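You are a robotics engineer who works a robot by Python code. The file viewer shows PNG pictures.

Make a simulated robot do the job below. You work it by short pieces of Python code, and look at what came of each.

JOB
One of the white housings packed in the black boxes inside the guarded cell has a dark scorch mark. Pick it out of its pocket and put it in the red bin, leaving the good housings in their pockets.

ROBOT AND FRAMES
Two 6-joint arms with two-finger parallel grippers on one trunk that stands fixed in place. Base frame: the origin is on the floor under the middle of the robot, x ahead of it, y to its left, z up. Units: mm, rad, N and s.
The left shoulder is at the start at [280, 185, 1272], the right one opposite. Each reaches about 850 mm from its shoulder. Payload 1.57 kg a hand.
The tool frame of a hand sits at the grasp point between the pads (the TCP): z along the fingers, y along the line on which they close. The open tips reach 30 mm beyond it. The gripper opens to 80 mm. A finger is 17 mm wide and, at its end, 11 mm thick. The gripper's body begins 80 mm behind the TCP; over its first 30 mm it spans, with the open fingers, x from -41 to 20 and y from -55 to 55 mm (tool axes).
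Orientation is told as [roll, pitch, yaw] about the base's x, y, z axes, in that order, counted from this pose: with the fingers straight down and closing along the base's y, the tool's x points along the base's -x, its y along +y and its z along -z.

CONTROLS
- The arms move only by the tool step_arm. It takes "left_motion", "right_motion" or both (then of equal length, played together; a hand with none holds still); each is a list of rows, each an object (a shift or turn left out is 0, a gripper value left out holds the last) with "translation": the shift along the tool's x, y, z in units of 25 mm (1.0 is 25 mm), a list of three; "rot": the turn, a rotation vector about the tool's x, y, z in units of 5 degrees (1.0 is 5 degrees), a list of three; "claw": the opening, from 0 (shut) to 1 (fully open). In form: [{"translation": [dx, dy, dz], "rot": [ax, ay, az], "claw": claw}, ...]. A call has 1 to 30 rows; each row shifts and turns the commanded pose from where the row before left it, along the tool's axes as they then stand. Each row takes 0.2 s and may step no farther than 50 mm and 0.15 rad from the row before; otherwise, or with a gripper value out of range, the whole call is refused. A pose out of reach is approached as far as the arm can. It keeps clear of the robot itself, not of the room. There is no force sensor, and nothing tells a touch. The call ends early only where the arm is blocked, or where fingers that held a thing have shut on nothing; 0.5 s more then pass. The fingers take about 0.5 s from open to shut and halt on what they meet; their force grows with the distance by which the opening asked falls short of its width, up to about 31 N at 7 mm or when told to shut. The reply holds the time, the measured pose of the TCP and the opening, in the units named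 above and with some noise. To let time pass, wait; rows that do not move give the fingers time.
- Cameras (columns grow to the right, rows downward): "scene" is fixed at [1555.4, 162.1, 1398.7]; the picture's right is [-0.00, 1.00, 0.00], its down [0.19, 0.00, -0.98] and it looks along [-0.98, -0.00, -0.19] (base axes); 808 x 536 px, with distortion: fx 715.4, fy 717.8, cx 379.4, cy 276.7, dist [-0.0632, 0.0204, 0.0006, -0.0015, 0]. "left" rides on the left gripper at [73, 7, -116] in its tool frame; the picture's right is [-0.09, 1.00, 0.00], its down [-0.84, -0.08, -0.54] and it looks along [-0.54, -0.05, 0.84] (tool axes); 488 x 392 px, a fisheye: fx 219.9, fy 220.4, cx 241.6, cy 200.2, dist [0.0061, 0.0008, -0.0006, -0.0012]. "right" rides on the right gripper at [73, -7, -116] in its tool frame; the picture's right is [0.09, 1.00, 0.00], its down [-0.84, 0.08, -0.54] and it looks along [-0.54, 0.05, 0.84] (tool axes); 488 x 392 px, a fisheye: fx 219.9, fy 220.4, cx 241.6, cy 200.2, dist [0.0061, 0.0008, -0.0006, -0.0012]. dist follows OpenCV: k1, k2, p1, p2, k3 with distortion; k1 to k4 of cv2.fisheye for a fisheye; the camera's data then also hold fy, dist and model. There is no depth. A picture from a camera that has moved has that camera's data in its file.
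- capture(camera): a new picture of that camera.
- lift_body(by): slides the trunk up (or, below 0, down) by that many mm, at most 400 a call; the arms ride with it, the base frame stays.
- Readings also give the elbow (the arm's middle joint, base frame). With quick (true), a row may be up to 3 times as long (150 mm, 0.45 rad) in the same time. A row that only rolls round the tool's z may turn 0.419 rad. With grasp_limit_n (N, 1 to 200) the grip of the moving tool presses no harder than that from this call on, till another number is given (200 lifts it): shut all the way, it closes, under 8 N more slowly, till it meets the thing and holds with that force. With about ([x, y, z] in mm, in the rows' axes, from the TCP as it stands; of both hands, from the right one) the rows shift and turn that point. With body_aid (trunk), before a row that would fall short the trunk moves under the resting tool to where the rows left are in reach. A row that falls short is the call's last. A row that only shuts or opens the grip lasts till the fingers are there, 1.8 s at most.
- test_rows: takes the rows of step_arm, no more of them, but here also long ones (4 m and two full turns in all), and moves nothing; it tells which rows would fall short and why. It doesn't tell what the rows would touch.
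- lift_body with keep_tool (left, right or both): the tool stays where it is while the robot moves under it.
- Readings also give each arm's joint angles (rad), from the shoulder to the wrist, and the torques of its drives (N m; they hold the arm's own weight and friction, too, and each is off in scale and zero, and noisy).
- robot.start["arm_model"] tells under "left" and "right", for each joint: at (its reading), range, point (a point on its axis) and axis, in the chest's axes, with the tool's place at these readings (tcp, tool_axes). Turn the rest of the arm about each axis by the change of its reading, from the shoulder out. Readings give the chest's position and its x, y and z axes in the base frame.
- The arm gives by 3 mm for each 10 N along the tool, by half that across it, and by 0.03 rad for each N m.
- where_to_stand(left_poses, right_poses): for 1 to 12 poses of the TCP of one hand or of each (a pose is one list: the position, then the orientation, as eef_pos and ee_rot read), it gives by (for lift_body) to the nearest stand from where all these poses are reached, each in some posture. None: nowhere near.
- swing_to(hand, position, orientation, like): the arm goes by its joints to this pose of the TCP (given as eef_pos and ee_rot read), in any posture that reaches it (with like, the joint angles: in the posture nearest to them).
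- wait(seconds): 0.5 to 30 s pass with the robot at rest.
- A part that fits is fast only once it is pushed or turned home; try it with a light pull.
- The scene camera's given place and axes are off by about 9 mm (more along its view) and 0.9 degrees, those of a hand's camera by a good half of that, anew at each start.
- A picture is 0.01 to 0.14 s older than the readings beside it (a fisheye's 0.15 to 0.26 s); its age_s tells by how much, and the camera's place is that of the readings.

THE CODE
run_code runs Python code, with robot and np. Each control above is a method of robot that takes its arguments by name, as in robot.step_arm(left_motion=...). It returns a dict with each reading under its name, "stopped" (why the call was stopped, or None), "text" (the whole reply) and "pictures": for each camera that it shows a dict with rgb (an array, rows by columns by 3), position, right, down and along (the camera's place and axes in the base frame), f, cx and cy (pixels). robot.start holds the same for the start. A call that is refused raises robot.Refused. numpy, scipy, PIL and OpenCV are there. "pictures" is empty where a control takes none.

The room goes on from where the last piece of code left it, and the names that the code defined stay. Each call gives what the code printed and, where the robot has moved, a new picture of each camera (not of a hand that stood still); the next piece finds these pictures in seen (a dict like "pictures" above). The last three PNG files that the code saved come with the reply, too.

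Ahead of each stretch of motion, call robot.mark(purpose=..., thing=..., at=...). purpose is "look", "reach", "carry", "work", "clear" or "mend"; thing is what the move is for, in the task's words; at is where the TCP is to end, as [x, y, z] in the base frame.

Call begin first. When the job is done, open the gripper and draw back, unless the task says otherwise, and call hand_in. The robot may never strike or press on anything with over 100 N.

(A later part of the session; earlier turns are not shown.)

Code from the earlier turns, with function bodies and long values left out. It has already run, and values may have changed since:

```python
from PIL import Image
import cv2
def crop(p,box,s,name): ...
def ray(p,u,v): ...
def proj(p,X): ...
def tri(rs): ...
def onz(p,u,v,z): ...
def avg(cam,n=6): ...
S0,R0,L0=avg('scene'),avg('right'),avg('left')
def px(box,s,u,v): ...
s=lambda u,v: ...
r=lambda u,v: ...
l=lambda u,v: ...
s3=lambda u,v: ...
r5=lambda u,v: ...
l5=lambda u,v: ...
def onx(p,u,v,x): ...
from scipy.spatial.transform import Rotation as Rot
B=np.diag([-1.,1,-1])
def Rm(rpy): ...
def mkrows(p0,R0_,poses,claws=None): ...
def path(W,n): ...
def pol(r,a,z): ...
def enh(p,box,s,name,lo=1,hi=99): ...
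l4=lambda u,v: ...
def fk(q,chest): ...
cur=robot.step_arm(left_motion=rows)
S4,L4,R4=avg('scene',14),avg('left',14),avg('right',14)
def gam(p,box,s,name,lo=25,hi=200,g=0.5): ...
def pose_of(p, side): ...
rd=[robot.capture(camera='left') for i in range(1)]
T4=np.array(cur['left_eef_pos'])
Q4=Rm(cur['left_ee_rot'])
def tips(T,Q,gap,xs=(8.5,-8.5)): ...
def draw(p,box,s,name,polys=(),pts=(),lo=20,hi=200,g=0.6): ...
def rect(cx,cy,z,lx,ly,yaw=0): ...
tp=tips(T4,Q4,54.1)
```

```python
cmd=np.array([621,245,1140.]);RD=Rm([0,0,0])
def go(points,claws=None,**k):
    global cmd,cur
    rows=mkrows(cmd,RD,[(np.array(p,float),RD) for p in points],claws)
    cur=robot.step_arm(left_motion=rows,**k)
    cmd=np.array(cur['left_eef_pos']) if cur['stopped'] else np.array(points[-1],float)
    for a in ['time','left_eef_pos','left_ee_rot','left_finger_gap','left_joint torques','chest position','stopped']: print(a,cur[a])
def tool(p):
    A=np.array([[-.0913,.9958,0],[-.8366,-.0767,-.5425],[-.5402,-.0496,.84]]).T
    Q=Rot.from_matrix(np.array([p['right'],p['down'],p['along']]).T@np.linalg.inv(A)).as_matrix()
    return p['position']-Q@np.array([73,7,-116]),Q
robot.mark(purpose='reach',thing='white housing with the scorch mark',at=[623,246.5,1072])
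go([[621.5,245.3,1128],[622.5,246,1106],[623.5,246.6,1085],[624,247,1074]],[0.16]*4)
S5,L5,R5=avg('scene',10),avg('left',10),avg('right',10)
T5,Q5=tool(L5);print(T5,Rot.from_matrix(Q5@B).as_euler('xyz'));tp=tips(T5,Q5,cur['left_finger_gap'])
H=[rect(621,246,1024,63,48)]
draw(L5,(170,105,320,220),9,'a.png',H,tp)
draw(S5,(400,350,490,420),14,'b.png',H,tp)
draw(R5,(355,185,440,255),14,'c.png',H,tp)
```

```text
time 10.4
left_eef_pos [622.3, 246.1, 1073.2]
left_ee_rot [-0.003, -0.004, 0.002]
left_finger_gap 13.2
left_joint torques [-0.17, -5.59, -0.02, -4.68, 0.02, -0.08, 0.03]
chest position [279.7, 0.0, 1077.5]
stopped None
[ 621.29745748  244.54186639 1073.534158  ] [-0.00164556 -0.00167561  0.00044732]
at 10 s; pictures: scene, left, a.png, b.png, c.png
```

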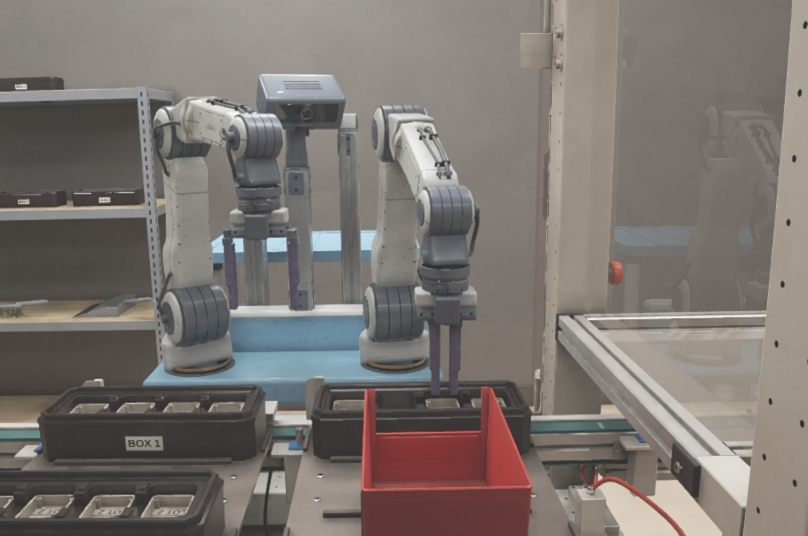

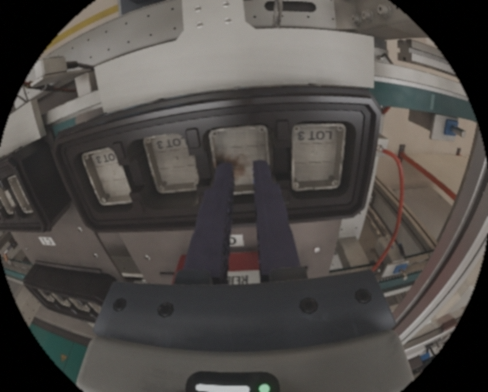

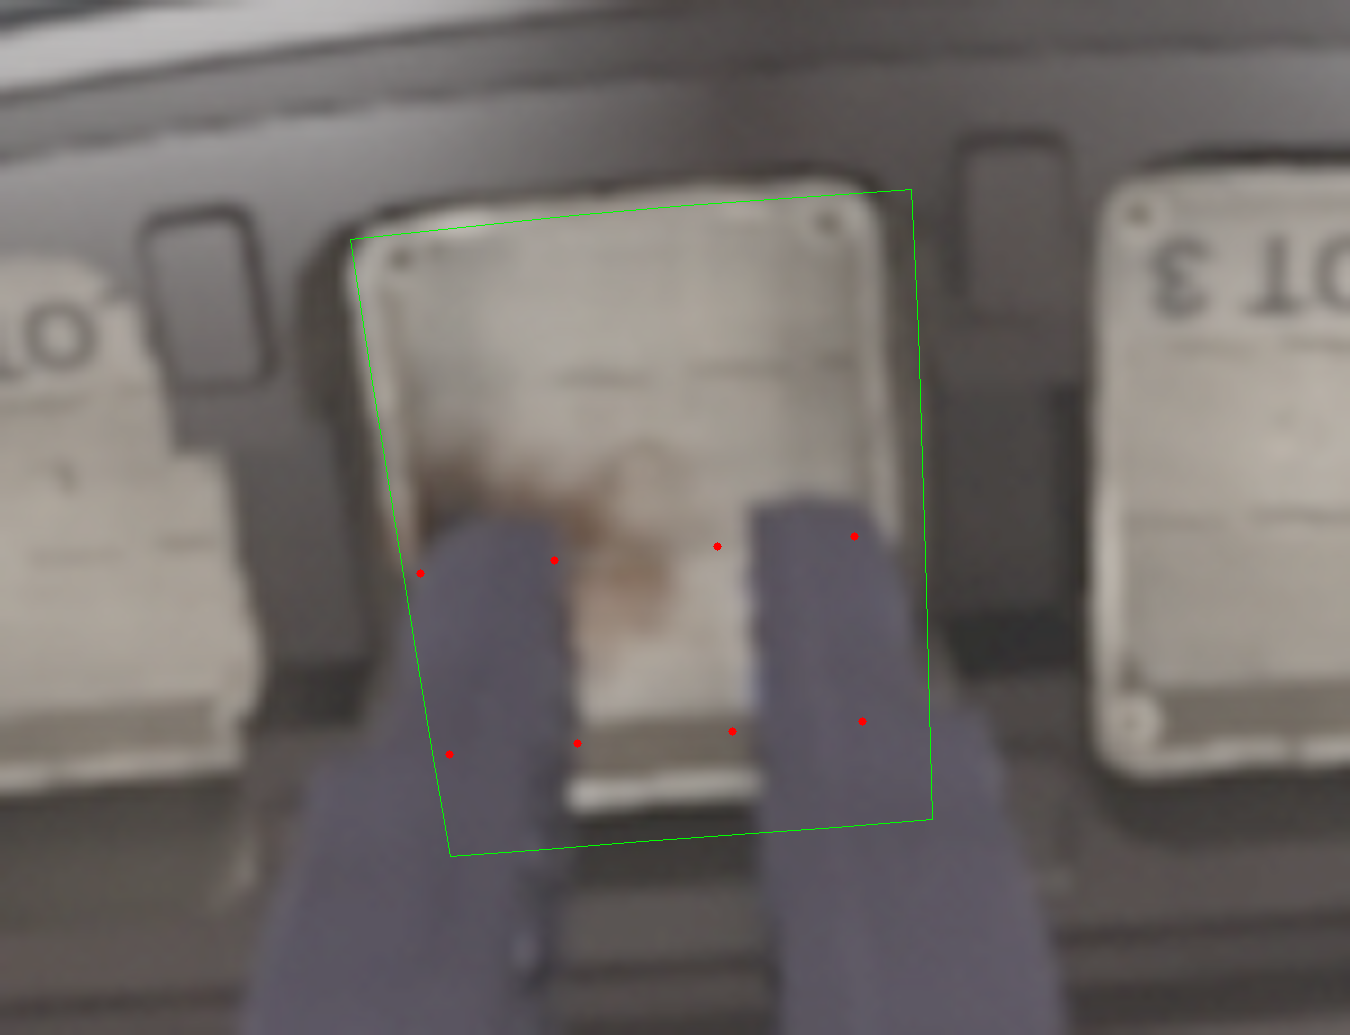

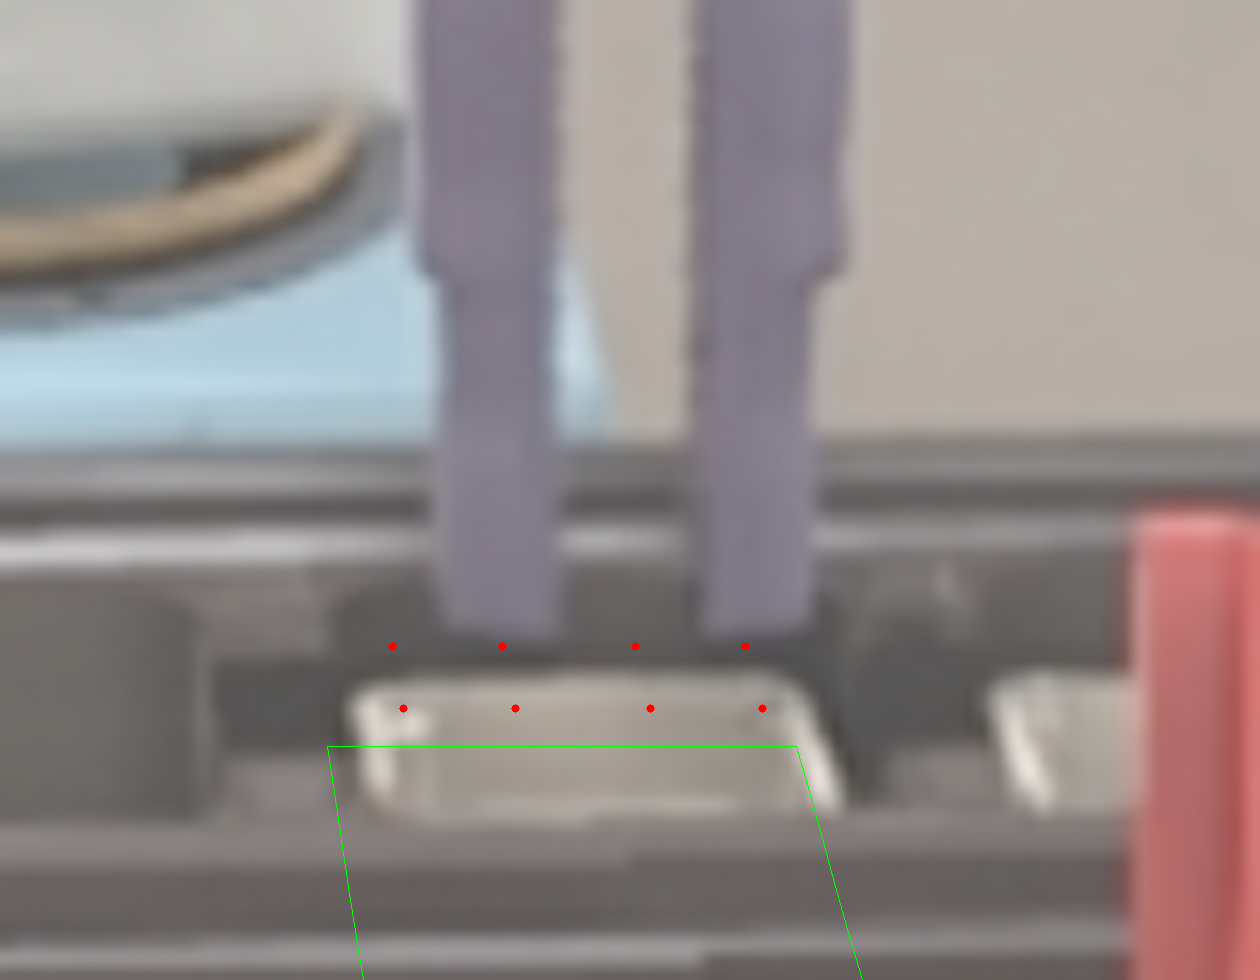

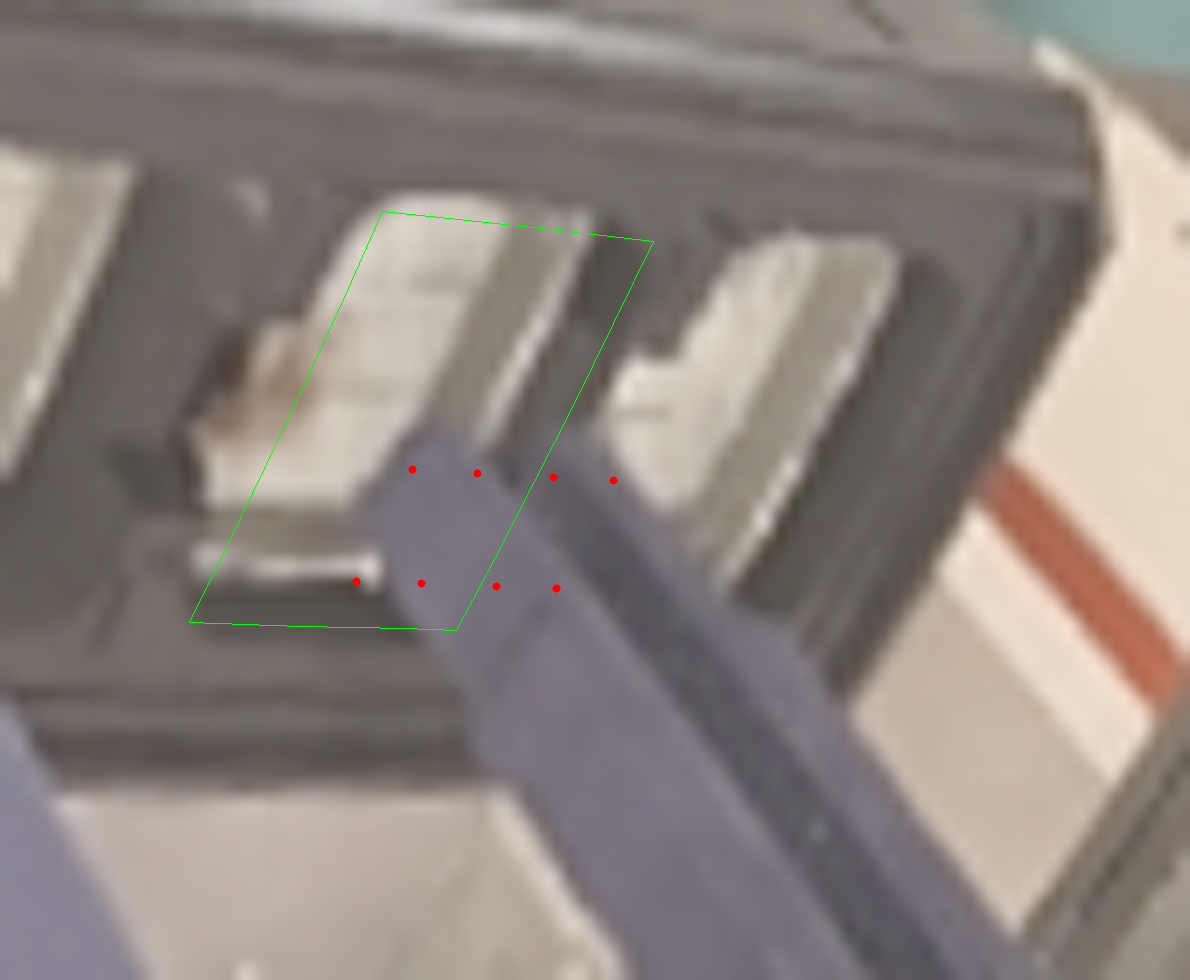

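```python
robot.mark(purpose='reach',thing='white housing with the scorch mark',at=[623,245,1044])
go([[624.3,245.8,1066],[624.5,245.2,1055],[624.5,245.2,1048],[624.5,245.2,1044.5]])
S6,L6,R6=avg('scene',8),avg('left',8),avg('right',8)
T6,Q6=tool(L6);print(T6);tp=tips(T6,Q6,cur['left_finger_gap'])
draw(L6,(170,115,320,230),9,'a.png')
draw(S6,(400,350,490,420),14,'b.png')
draw(R6,(355,185,440,255),14,'c.png')
```

```text
time 11.6
left_eef_pos [622.0, 244.3, 1043.1]
left_ee_rot [-0.003, -0.003, 0.001]
left_finger_gap 13.2
left_joint torques [0.09, -5.89, -0.07, -4.45, 0.03, -0.08, -0.02]
chest position [279.7, 0.0, 1077.5]
stopped None
[ 622.14719891  244.25941683 1043.22021309]
at 12 s; pictures: scene, left, a.png, b.png, c.png
```

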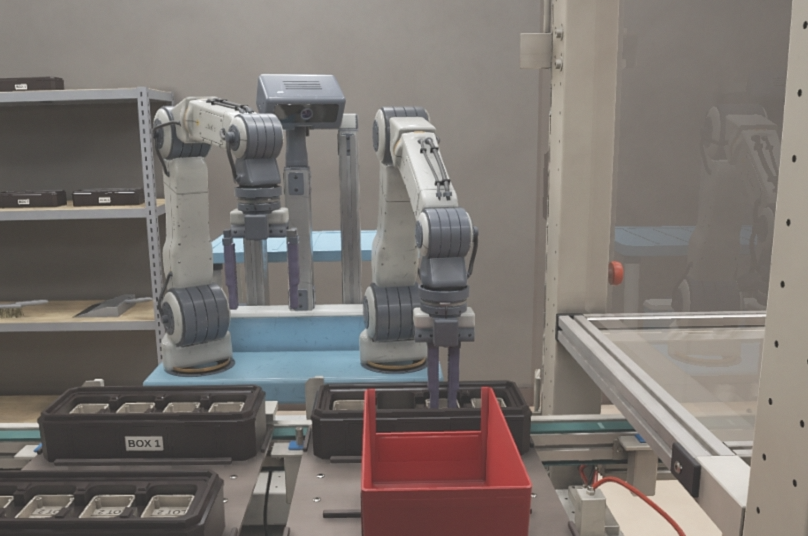

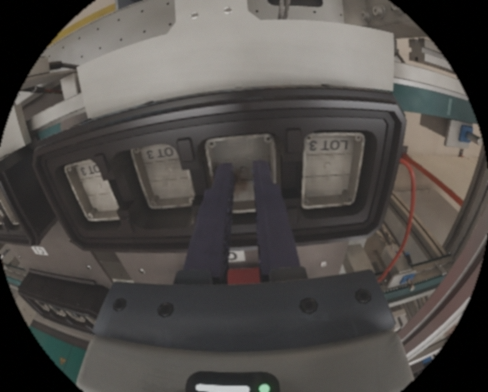

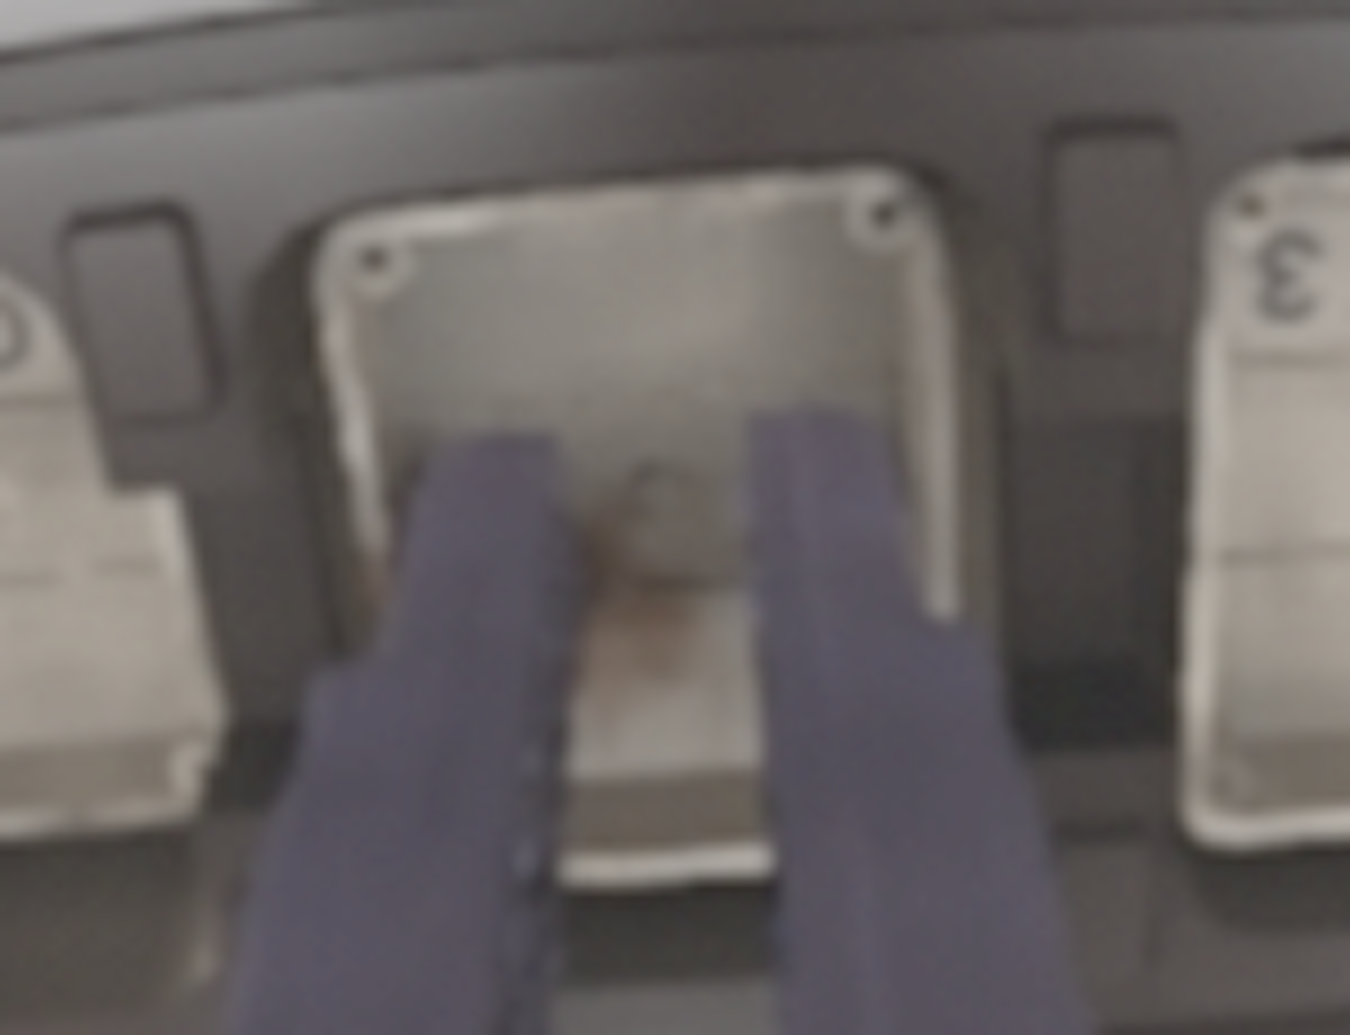

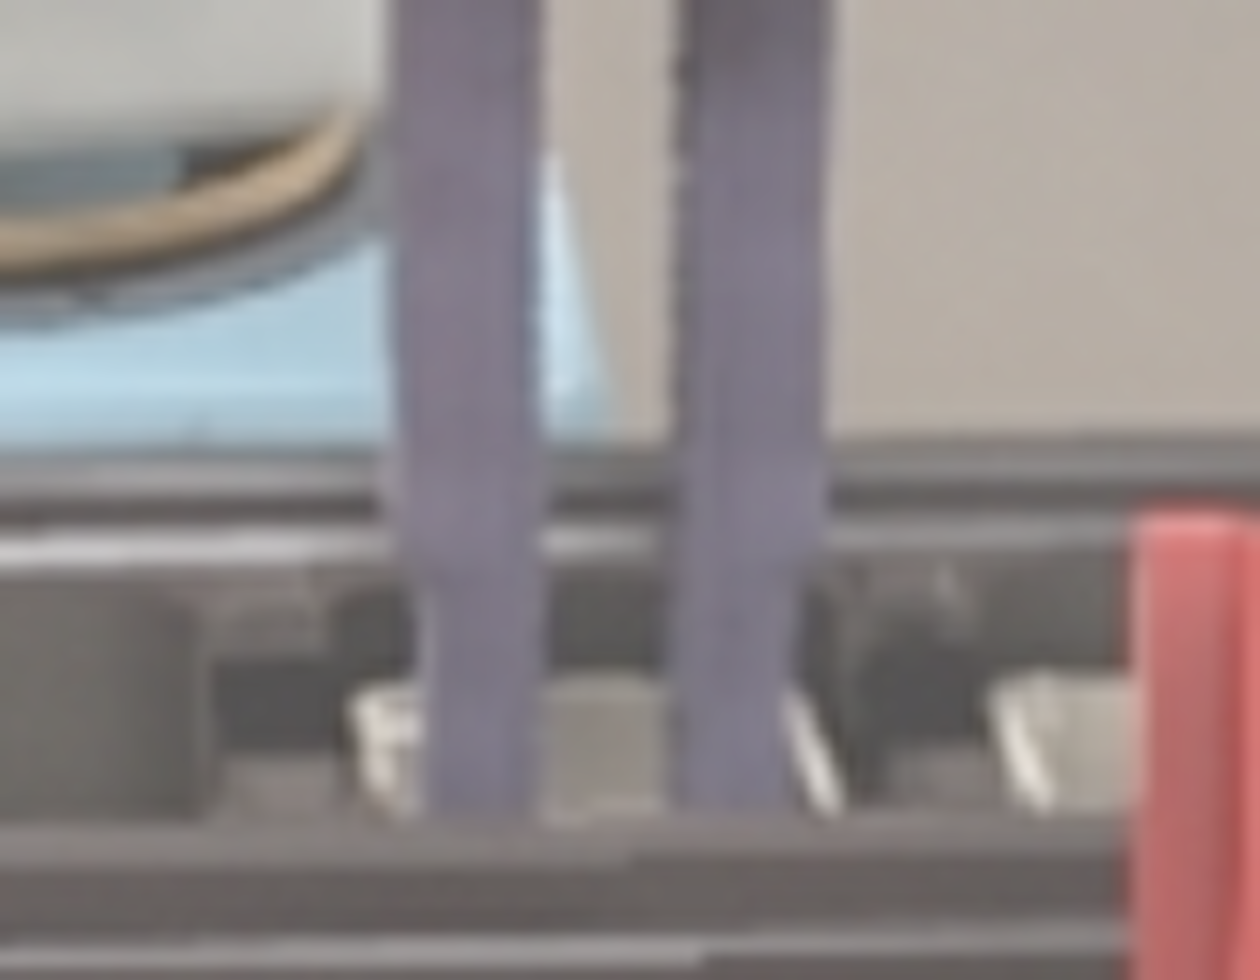

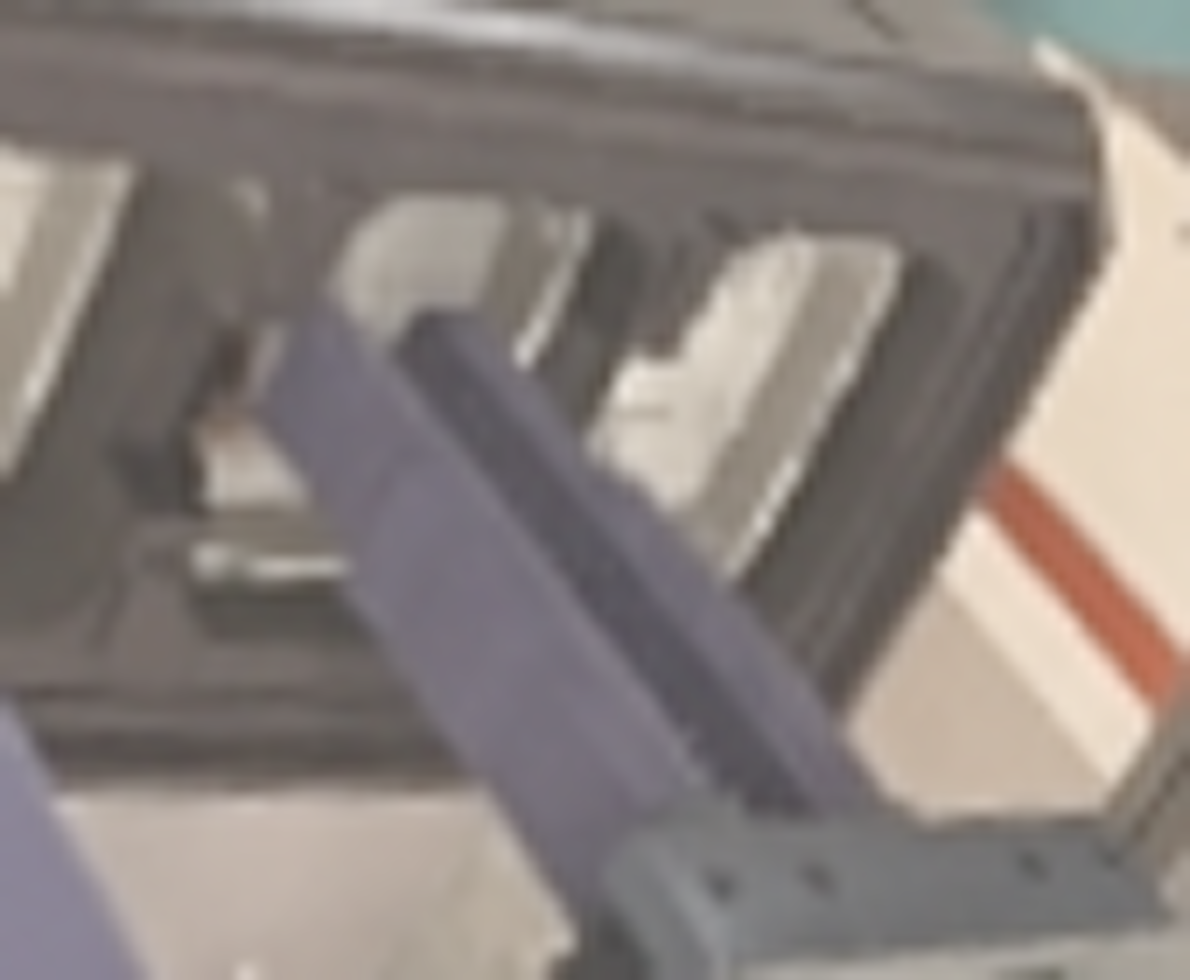

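```python
cur=robot.step_arm(left_motion=[{'claw':0.35}])
for a in ['left_eef_pos','left_finger_gap','left_joint torques','stopped']: print(a,cur[a])
L7=avg('left',6);draw(L7,(170,115,320,230),9,'a.png')
draw(L4,(160,200,320,300),8,'b.png')
print('bin lip',tri([ray(L4,194,252),l5(692,497)]),tri([ray(L4,270,248),l5(845,488)]))
print('bin foot',tri([ray(L4,277,223),l5(868,440)]))
print('pallet label',tri([ray(L4,229,214),l5(765,418)]))
```

```text
left_eef_pos [622.0, 244.3, 1042.8]
left_finger_gap 21.0
left_joint torques [0.18, -6.23, -0.07, -4.77, 0.03, -0.01, -0.02]
stopped None
bin lip (array([ 780.9,  157.2, 1024.9]), [1.6, 1.6]) (array([ 783.2,  270.8, 1022.5]), [0.3, 0.3])
bin foot (array([775.4, 286.7, 976.3]), [1.4, 1.4])
pallet label (array([764.8, 208.2, 955.1]), [0.6, 0.6])
at 20 s; pictures: scene, left, a.png, b.png
```

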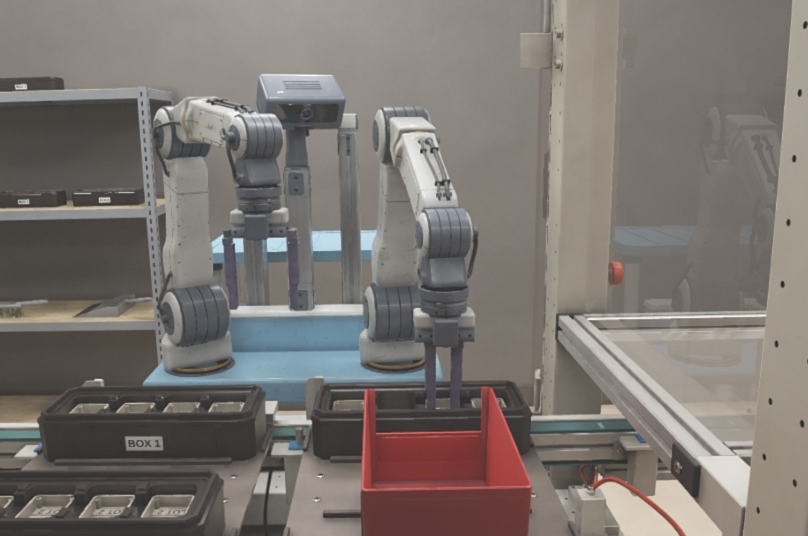

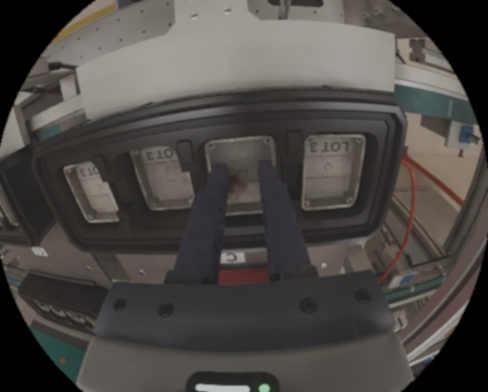

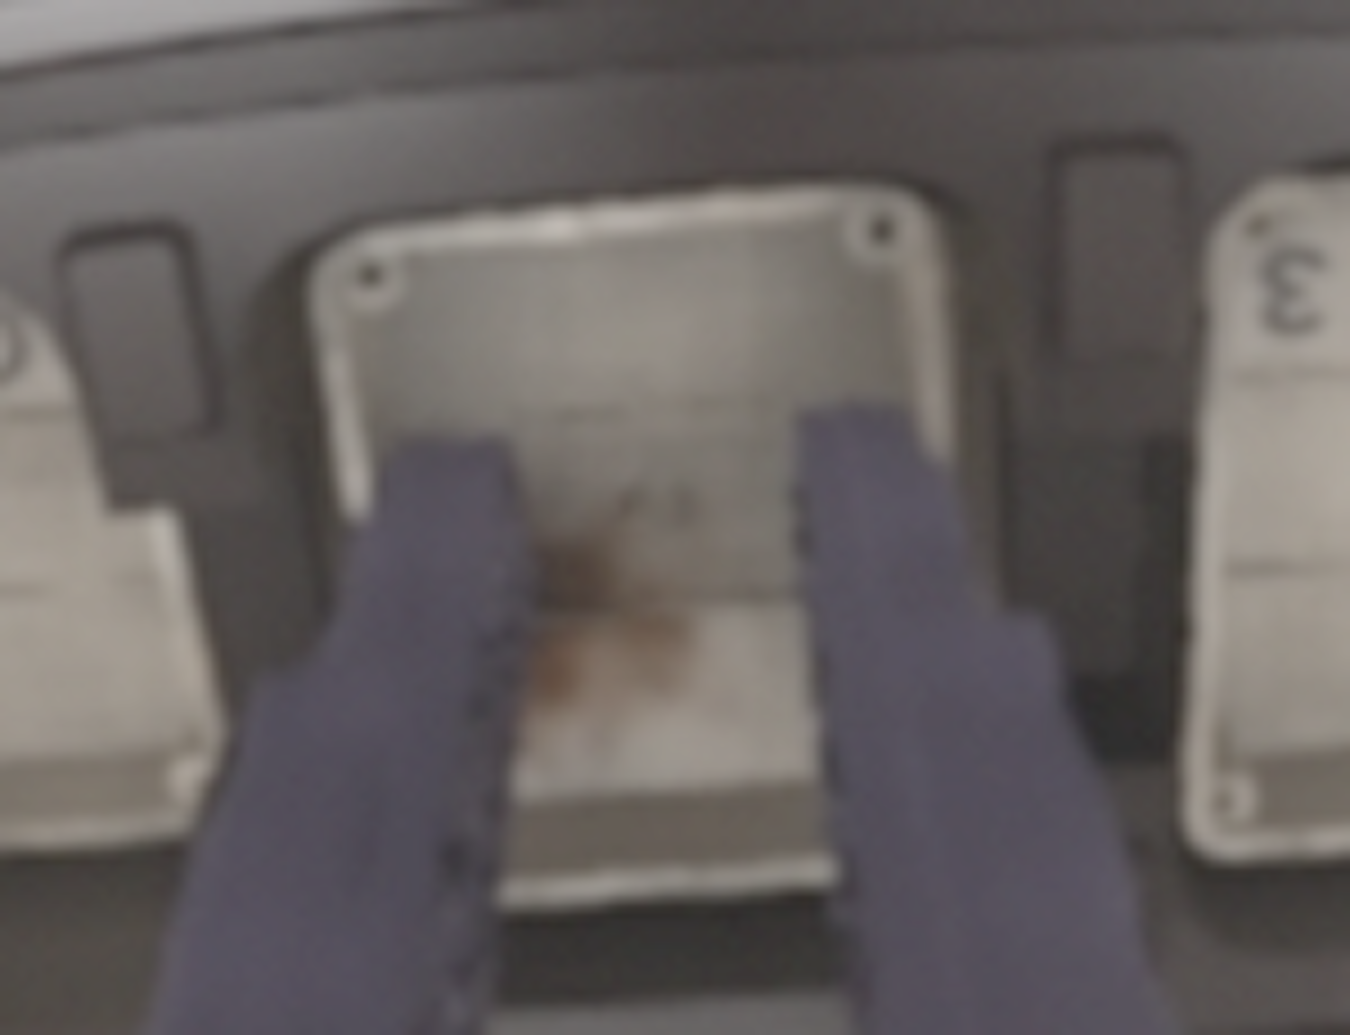

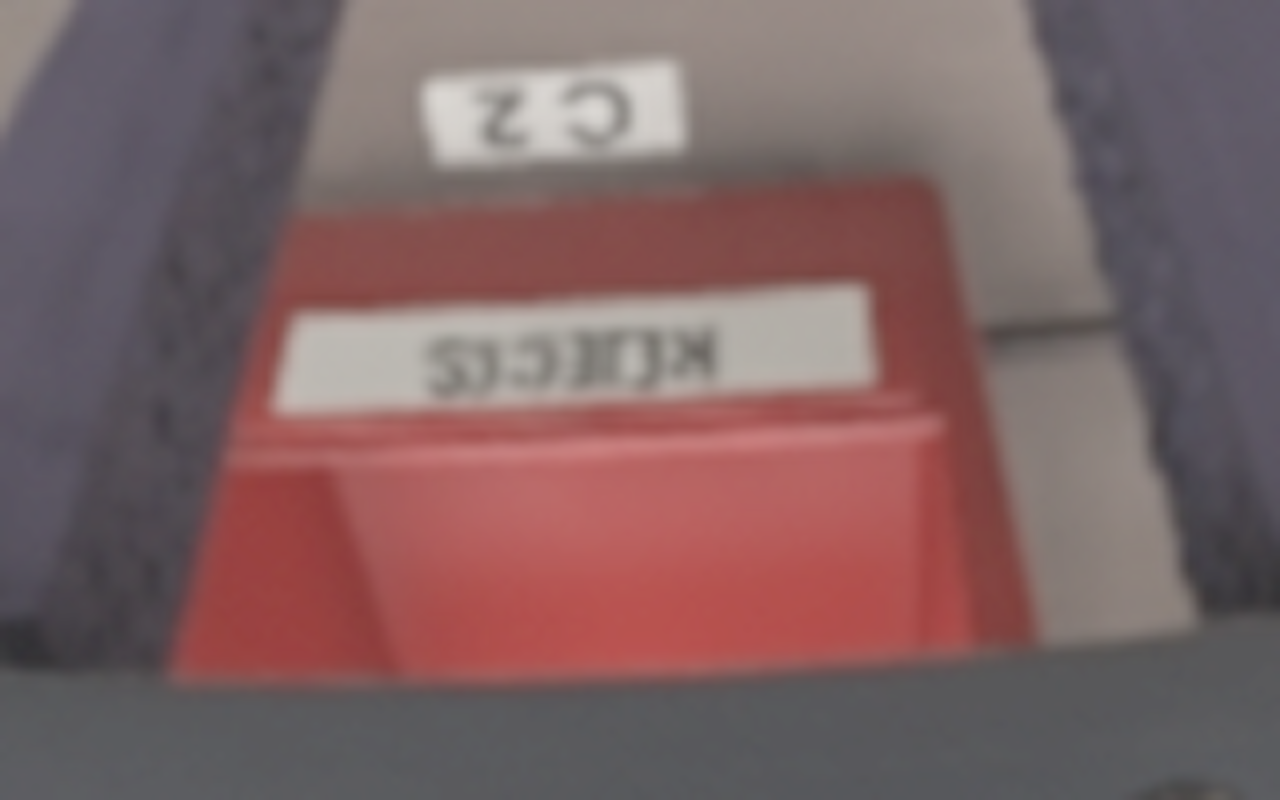

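```python
robot.mark(purpose='carry',thing='white housing with the scorch mark',at=[626,244,1122])
go([[624,245.2,1049],[623.5,245.2,1057],[623.3,245.2,1069],[623.3,245.2,1084],[623.5,245,1100],[625,244.5,1114],[627,244,1122]])
S8,L8,R8=avg('scene',4),avg('left',4),avg('right',4)
draw(L8,(140,90,350,290),6,'a.png')
draw(S8,(340,320,550,536),6,'b.png')
draw(R8,(270,170,460,300),7,'c.png')
```

```text
time 22.7
left_eef_pos [625.6, 242.5, 1122.1]
left_ee_rot [-0.003, -0.004, 0.001]
left_finger_gap 21.0
left_joint torques [0.07, -5.41, -0.01, -5.39, 0.03, 0.09, -0.02]
chest position [279.7, 0.0, 1077.5]
stopped None
at 29 s; pictures: scene, left, a.png, b.png, c.png
```

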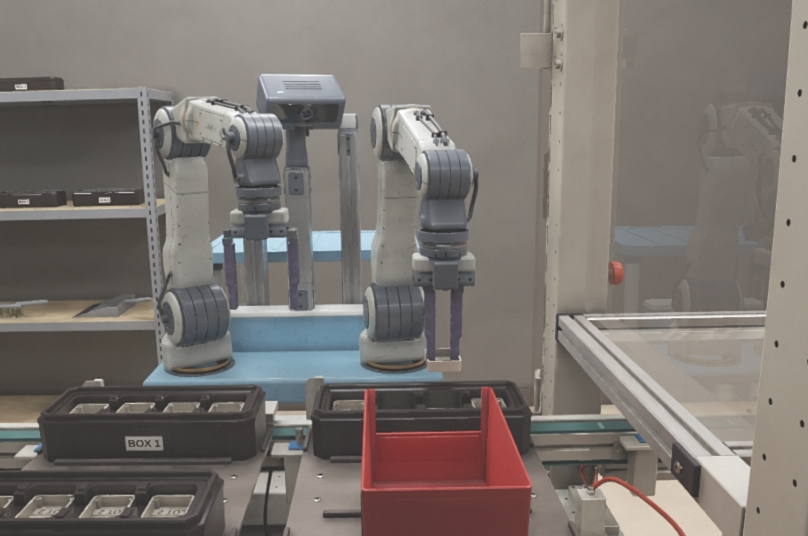

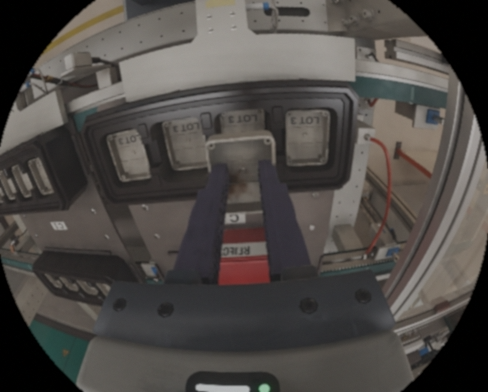

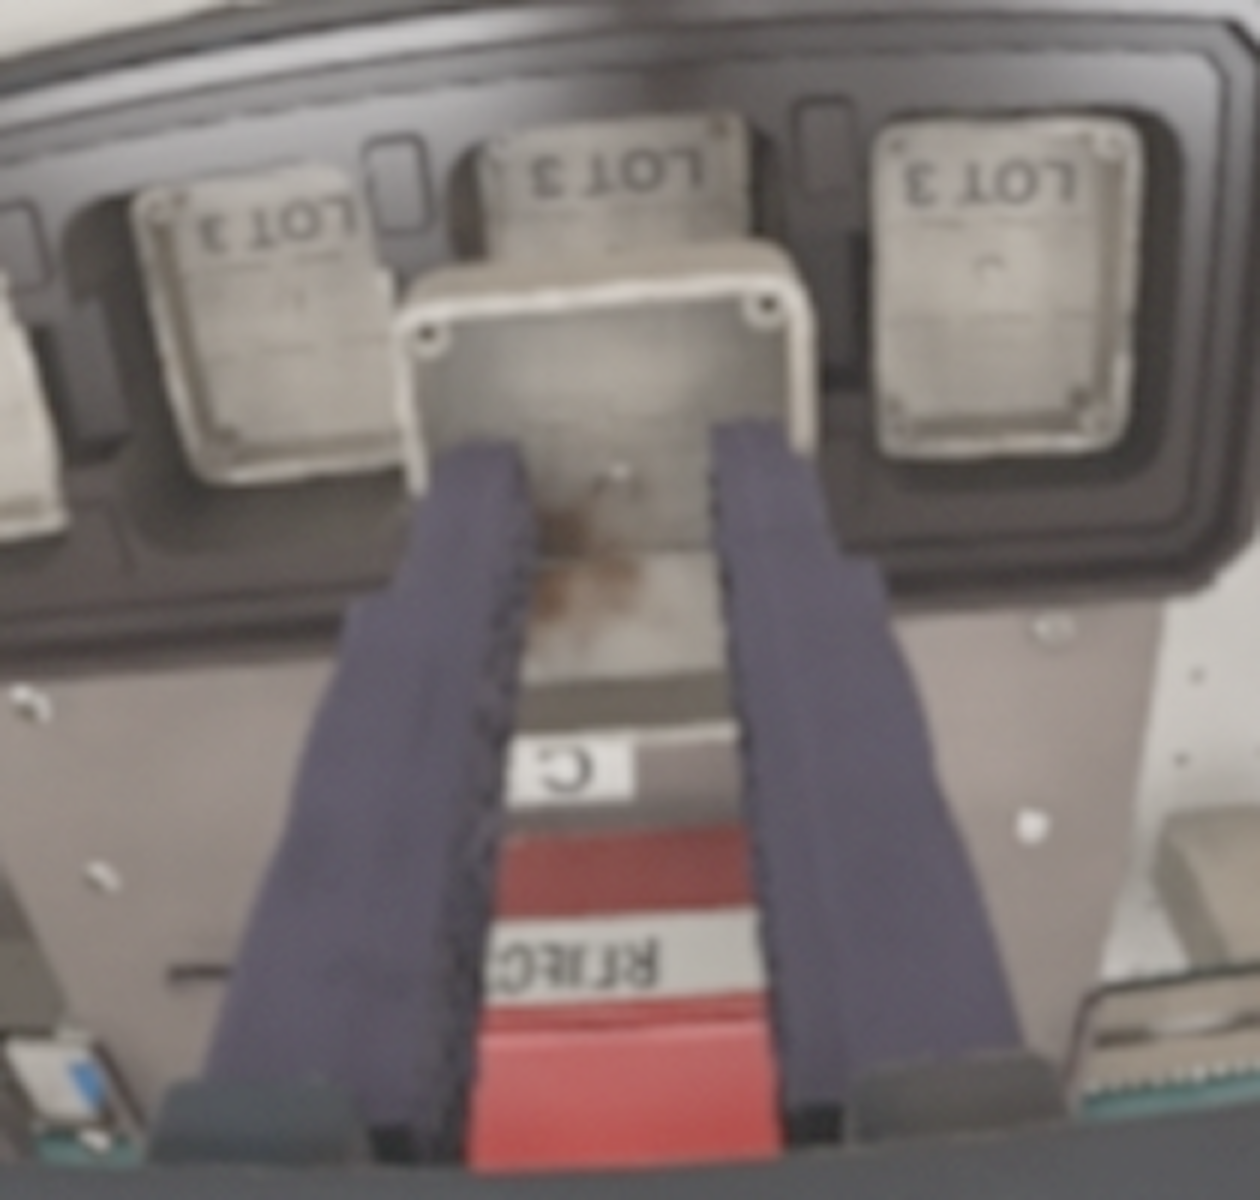

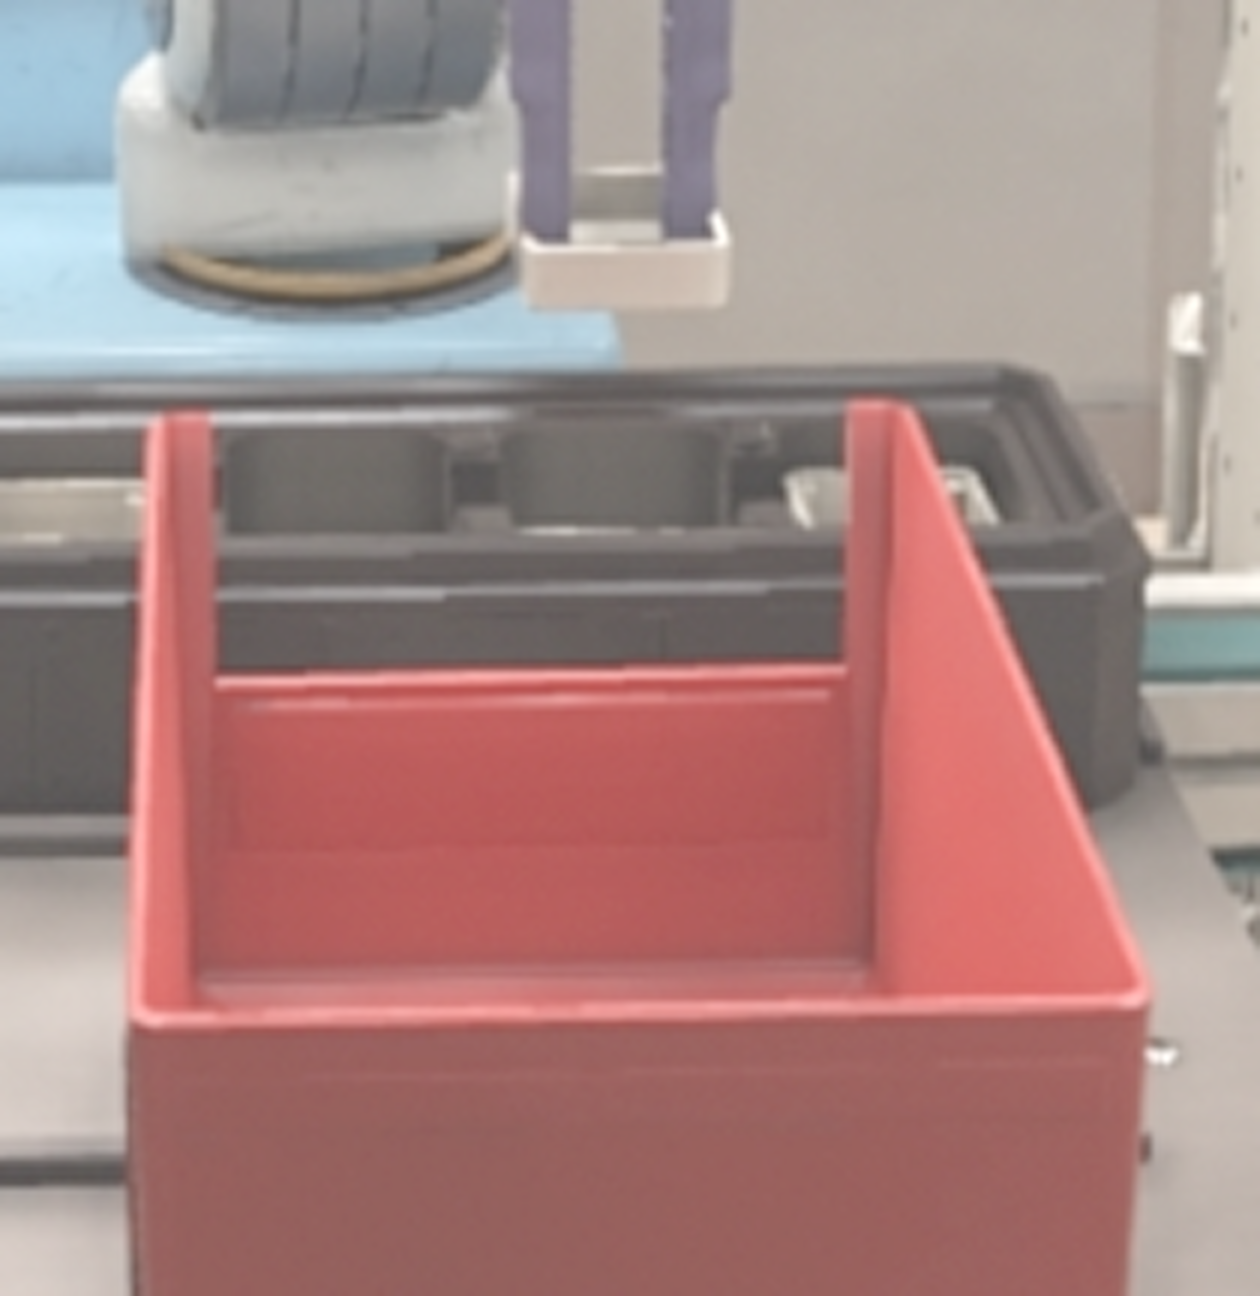

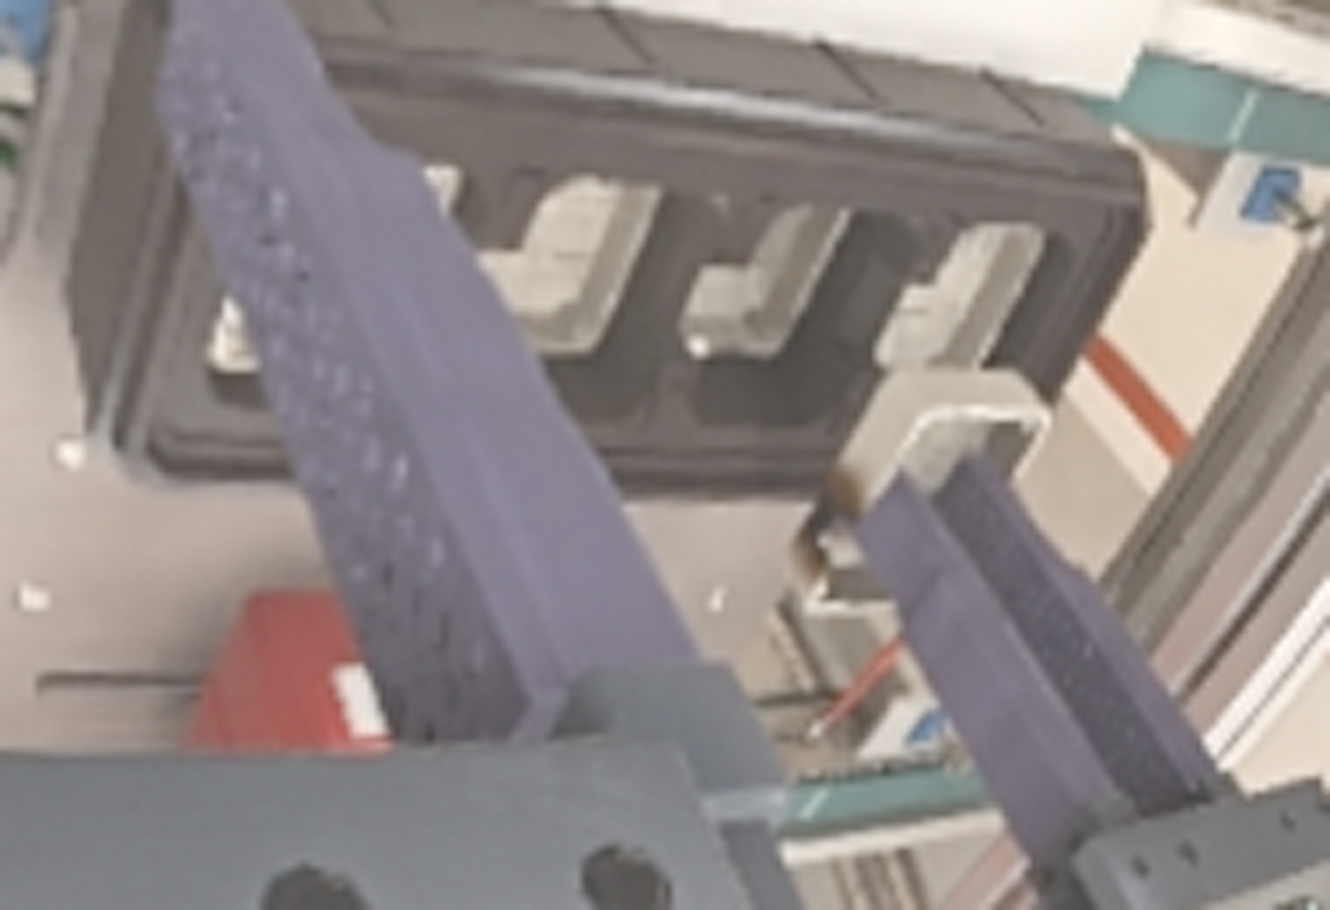

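```python
sb=lambda u,v:(340+u/6-.5-2.8,320+v/6-.5+5)
for x in (765,775,785):
    print(x,'lip',onx(S8,*sb(215,680),x),onx(S8,*sb(847,665),x),'floor',onx(S8,*sb(530,972),x+3))
print('bolt',tri([ray(S8,*sb(1160,1055)),ray(L8,*px((140,90),6,1030,827)),ray(R8,*np.add(px((270,170),7,718,600),(1.5,3.5)))]))
print('box foot',onx(S0,*np.add(px((300,370),6,150,535),(-2.8,4)),672))
for z in (965,970,975): print('bin foot',onz(L4,*np.add(px((160,200),8,620,190),(0,3)),z),onz(R8,*np.add(px((270,170),7,250,592),(1.5,3.5)),z))
print('lip end',tri([ray(S8,*sb(847,665)),ray(L4,*np.add(px((160,200),8,942,425),(0,3)))]))
W=[[627,244,1122],[660,232,1130],[720,217,1130],[790,215,1128],[835,215,1112],[850,215,1075],[852,215,1025]]
pts_=[p for p,_ in path([w+[0,0,0] for w in W],16)];print(np.round(pts_))
print(robot.test_rows(left_motion=mkrows(cmd,RD,[(p,RD) for p in pts_]))['text'])
```

```text
765 lip [ 765.   152.2 1048.3] [ 765.   276.8 1051.3] floor [768.  215.  987.2]
775 lip [ 775.   152.3 1052.8] [ 775.   275.4 1055.7] floor [778.  214.3 992.4]
785 lip [ 785.   152.4 1057.2] [ 785.   273.9 1060.1] floor [788.  213.7 997.7]
bolt (array([783.7, 337.9, 975.6]), [1.5, 2.2, 2.9])
box foot [672.   83.2 971.6]
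bin foot [783.7 220.1 965. ] [789.4 153.3 965. ]
bin foot [779.6 220.6 970. ] [784.1 150.5 970. ]
bin foot [775.4 221.2 975. ] [778.7 147.8 975. ]
lip end (array([ 767.7,  277.3, 1052.6]), [0.8, 0.8])
[[ 634.  241. 1125.]
 [ 646.  237. 1128.]
 [ 661.  232. 1130.]
 [ 679.  226. 1130.]
 [ 701.  220. 1130.]
 [ 724.  217. 1130.]
 [ 749.  216. 1130.]
 [ 775.  215. 1129.]
 [ 801.  215. 1127.]
 [ 826.  215. 1118.]
 [ 841.  215. 1104.]
 [ 849.  215. 1081.]
 [ 851.  215. 1062.]
 [ 852.  215. 1046.]
 [ 852.  215. 1033.]
 [ 852.  215. 1025.]]
every row is in reach
at 31 s; pictures: scene
```

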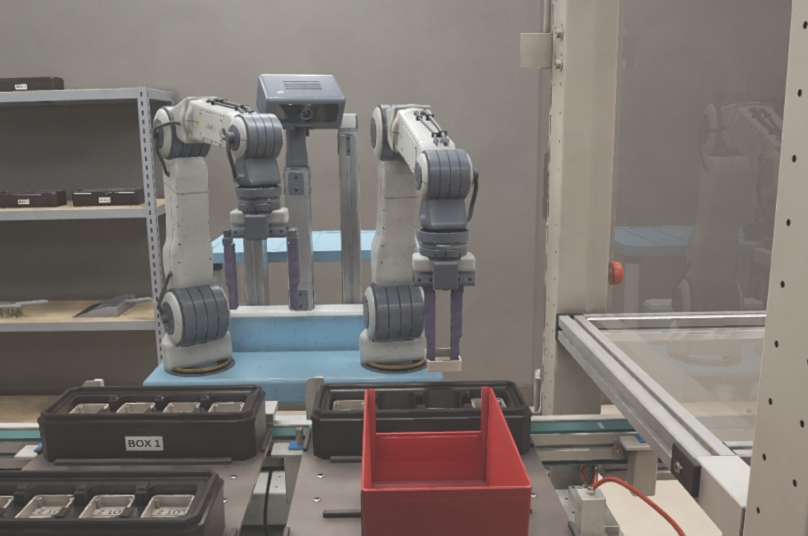

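```python
W=[[627,244,1122],[660,232,1128],[720,217,1130],[790,216,1128],[832,216,1114],[848,216,1075],[850,216,1028]]
pts_=[p for p,_ in path([w+[0,0,0] for w in W],15)]+[[850,216,1023],[850,216,1020]]
robot.mark(purpose='carry',thing='white housing with the scorch mark, into the red bin',at=[850,216,1019])
go(pts_)
S9,L9=avg('scene',2),avg('left',4)
draw(L9,(90,20,400,290),4,'a.png')
draw(S9,(340,320,550,536),5,'b.png')
```

```text
time 35.5
left_eef_pos [849.7, 214.8, 1018.4]
left_ee_rot [-0.003, -0.003, 0.001]
left_finger_gap 21.0
left_joint torques [0.26, -11.44, 0.05, -5.09, -0.01, -0.13, -0.04]
chest position [279.6, 0.0, 1077.5]
stopped None
at 39 s; pictures: scene, left, a.png, b.png
```

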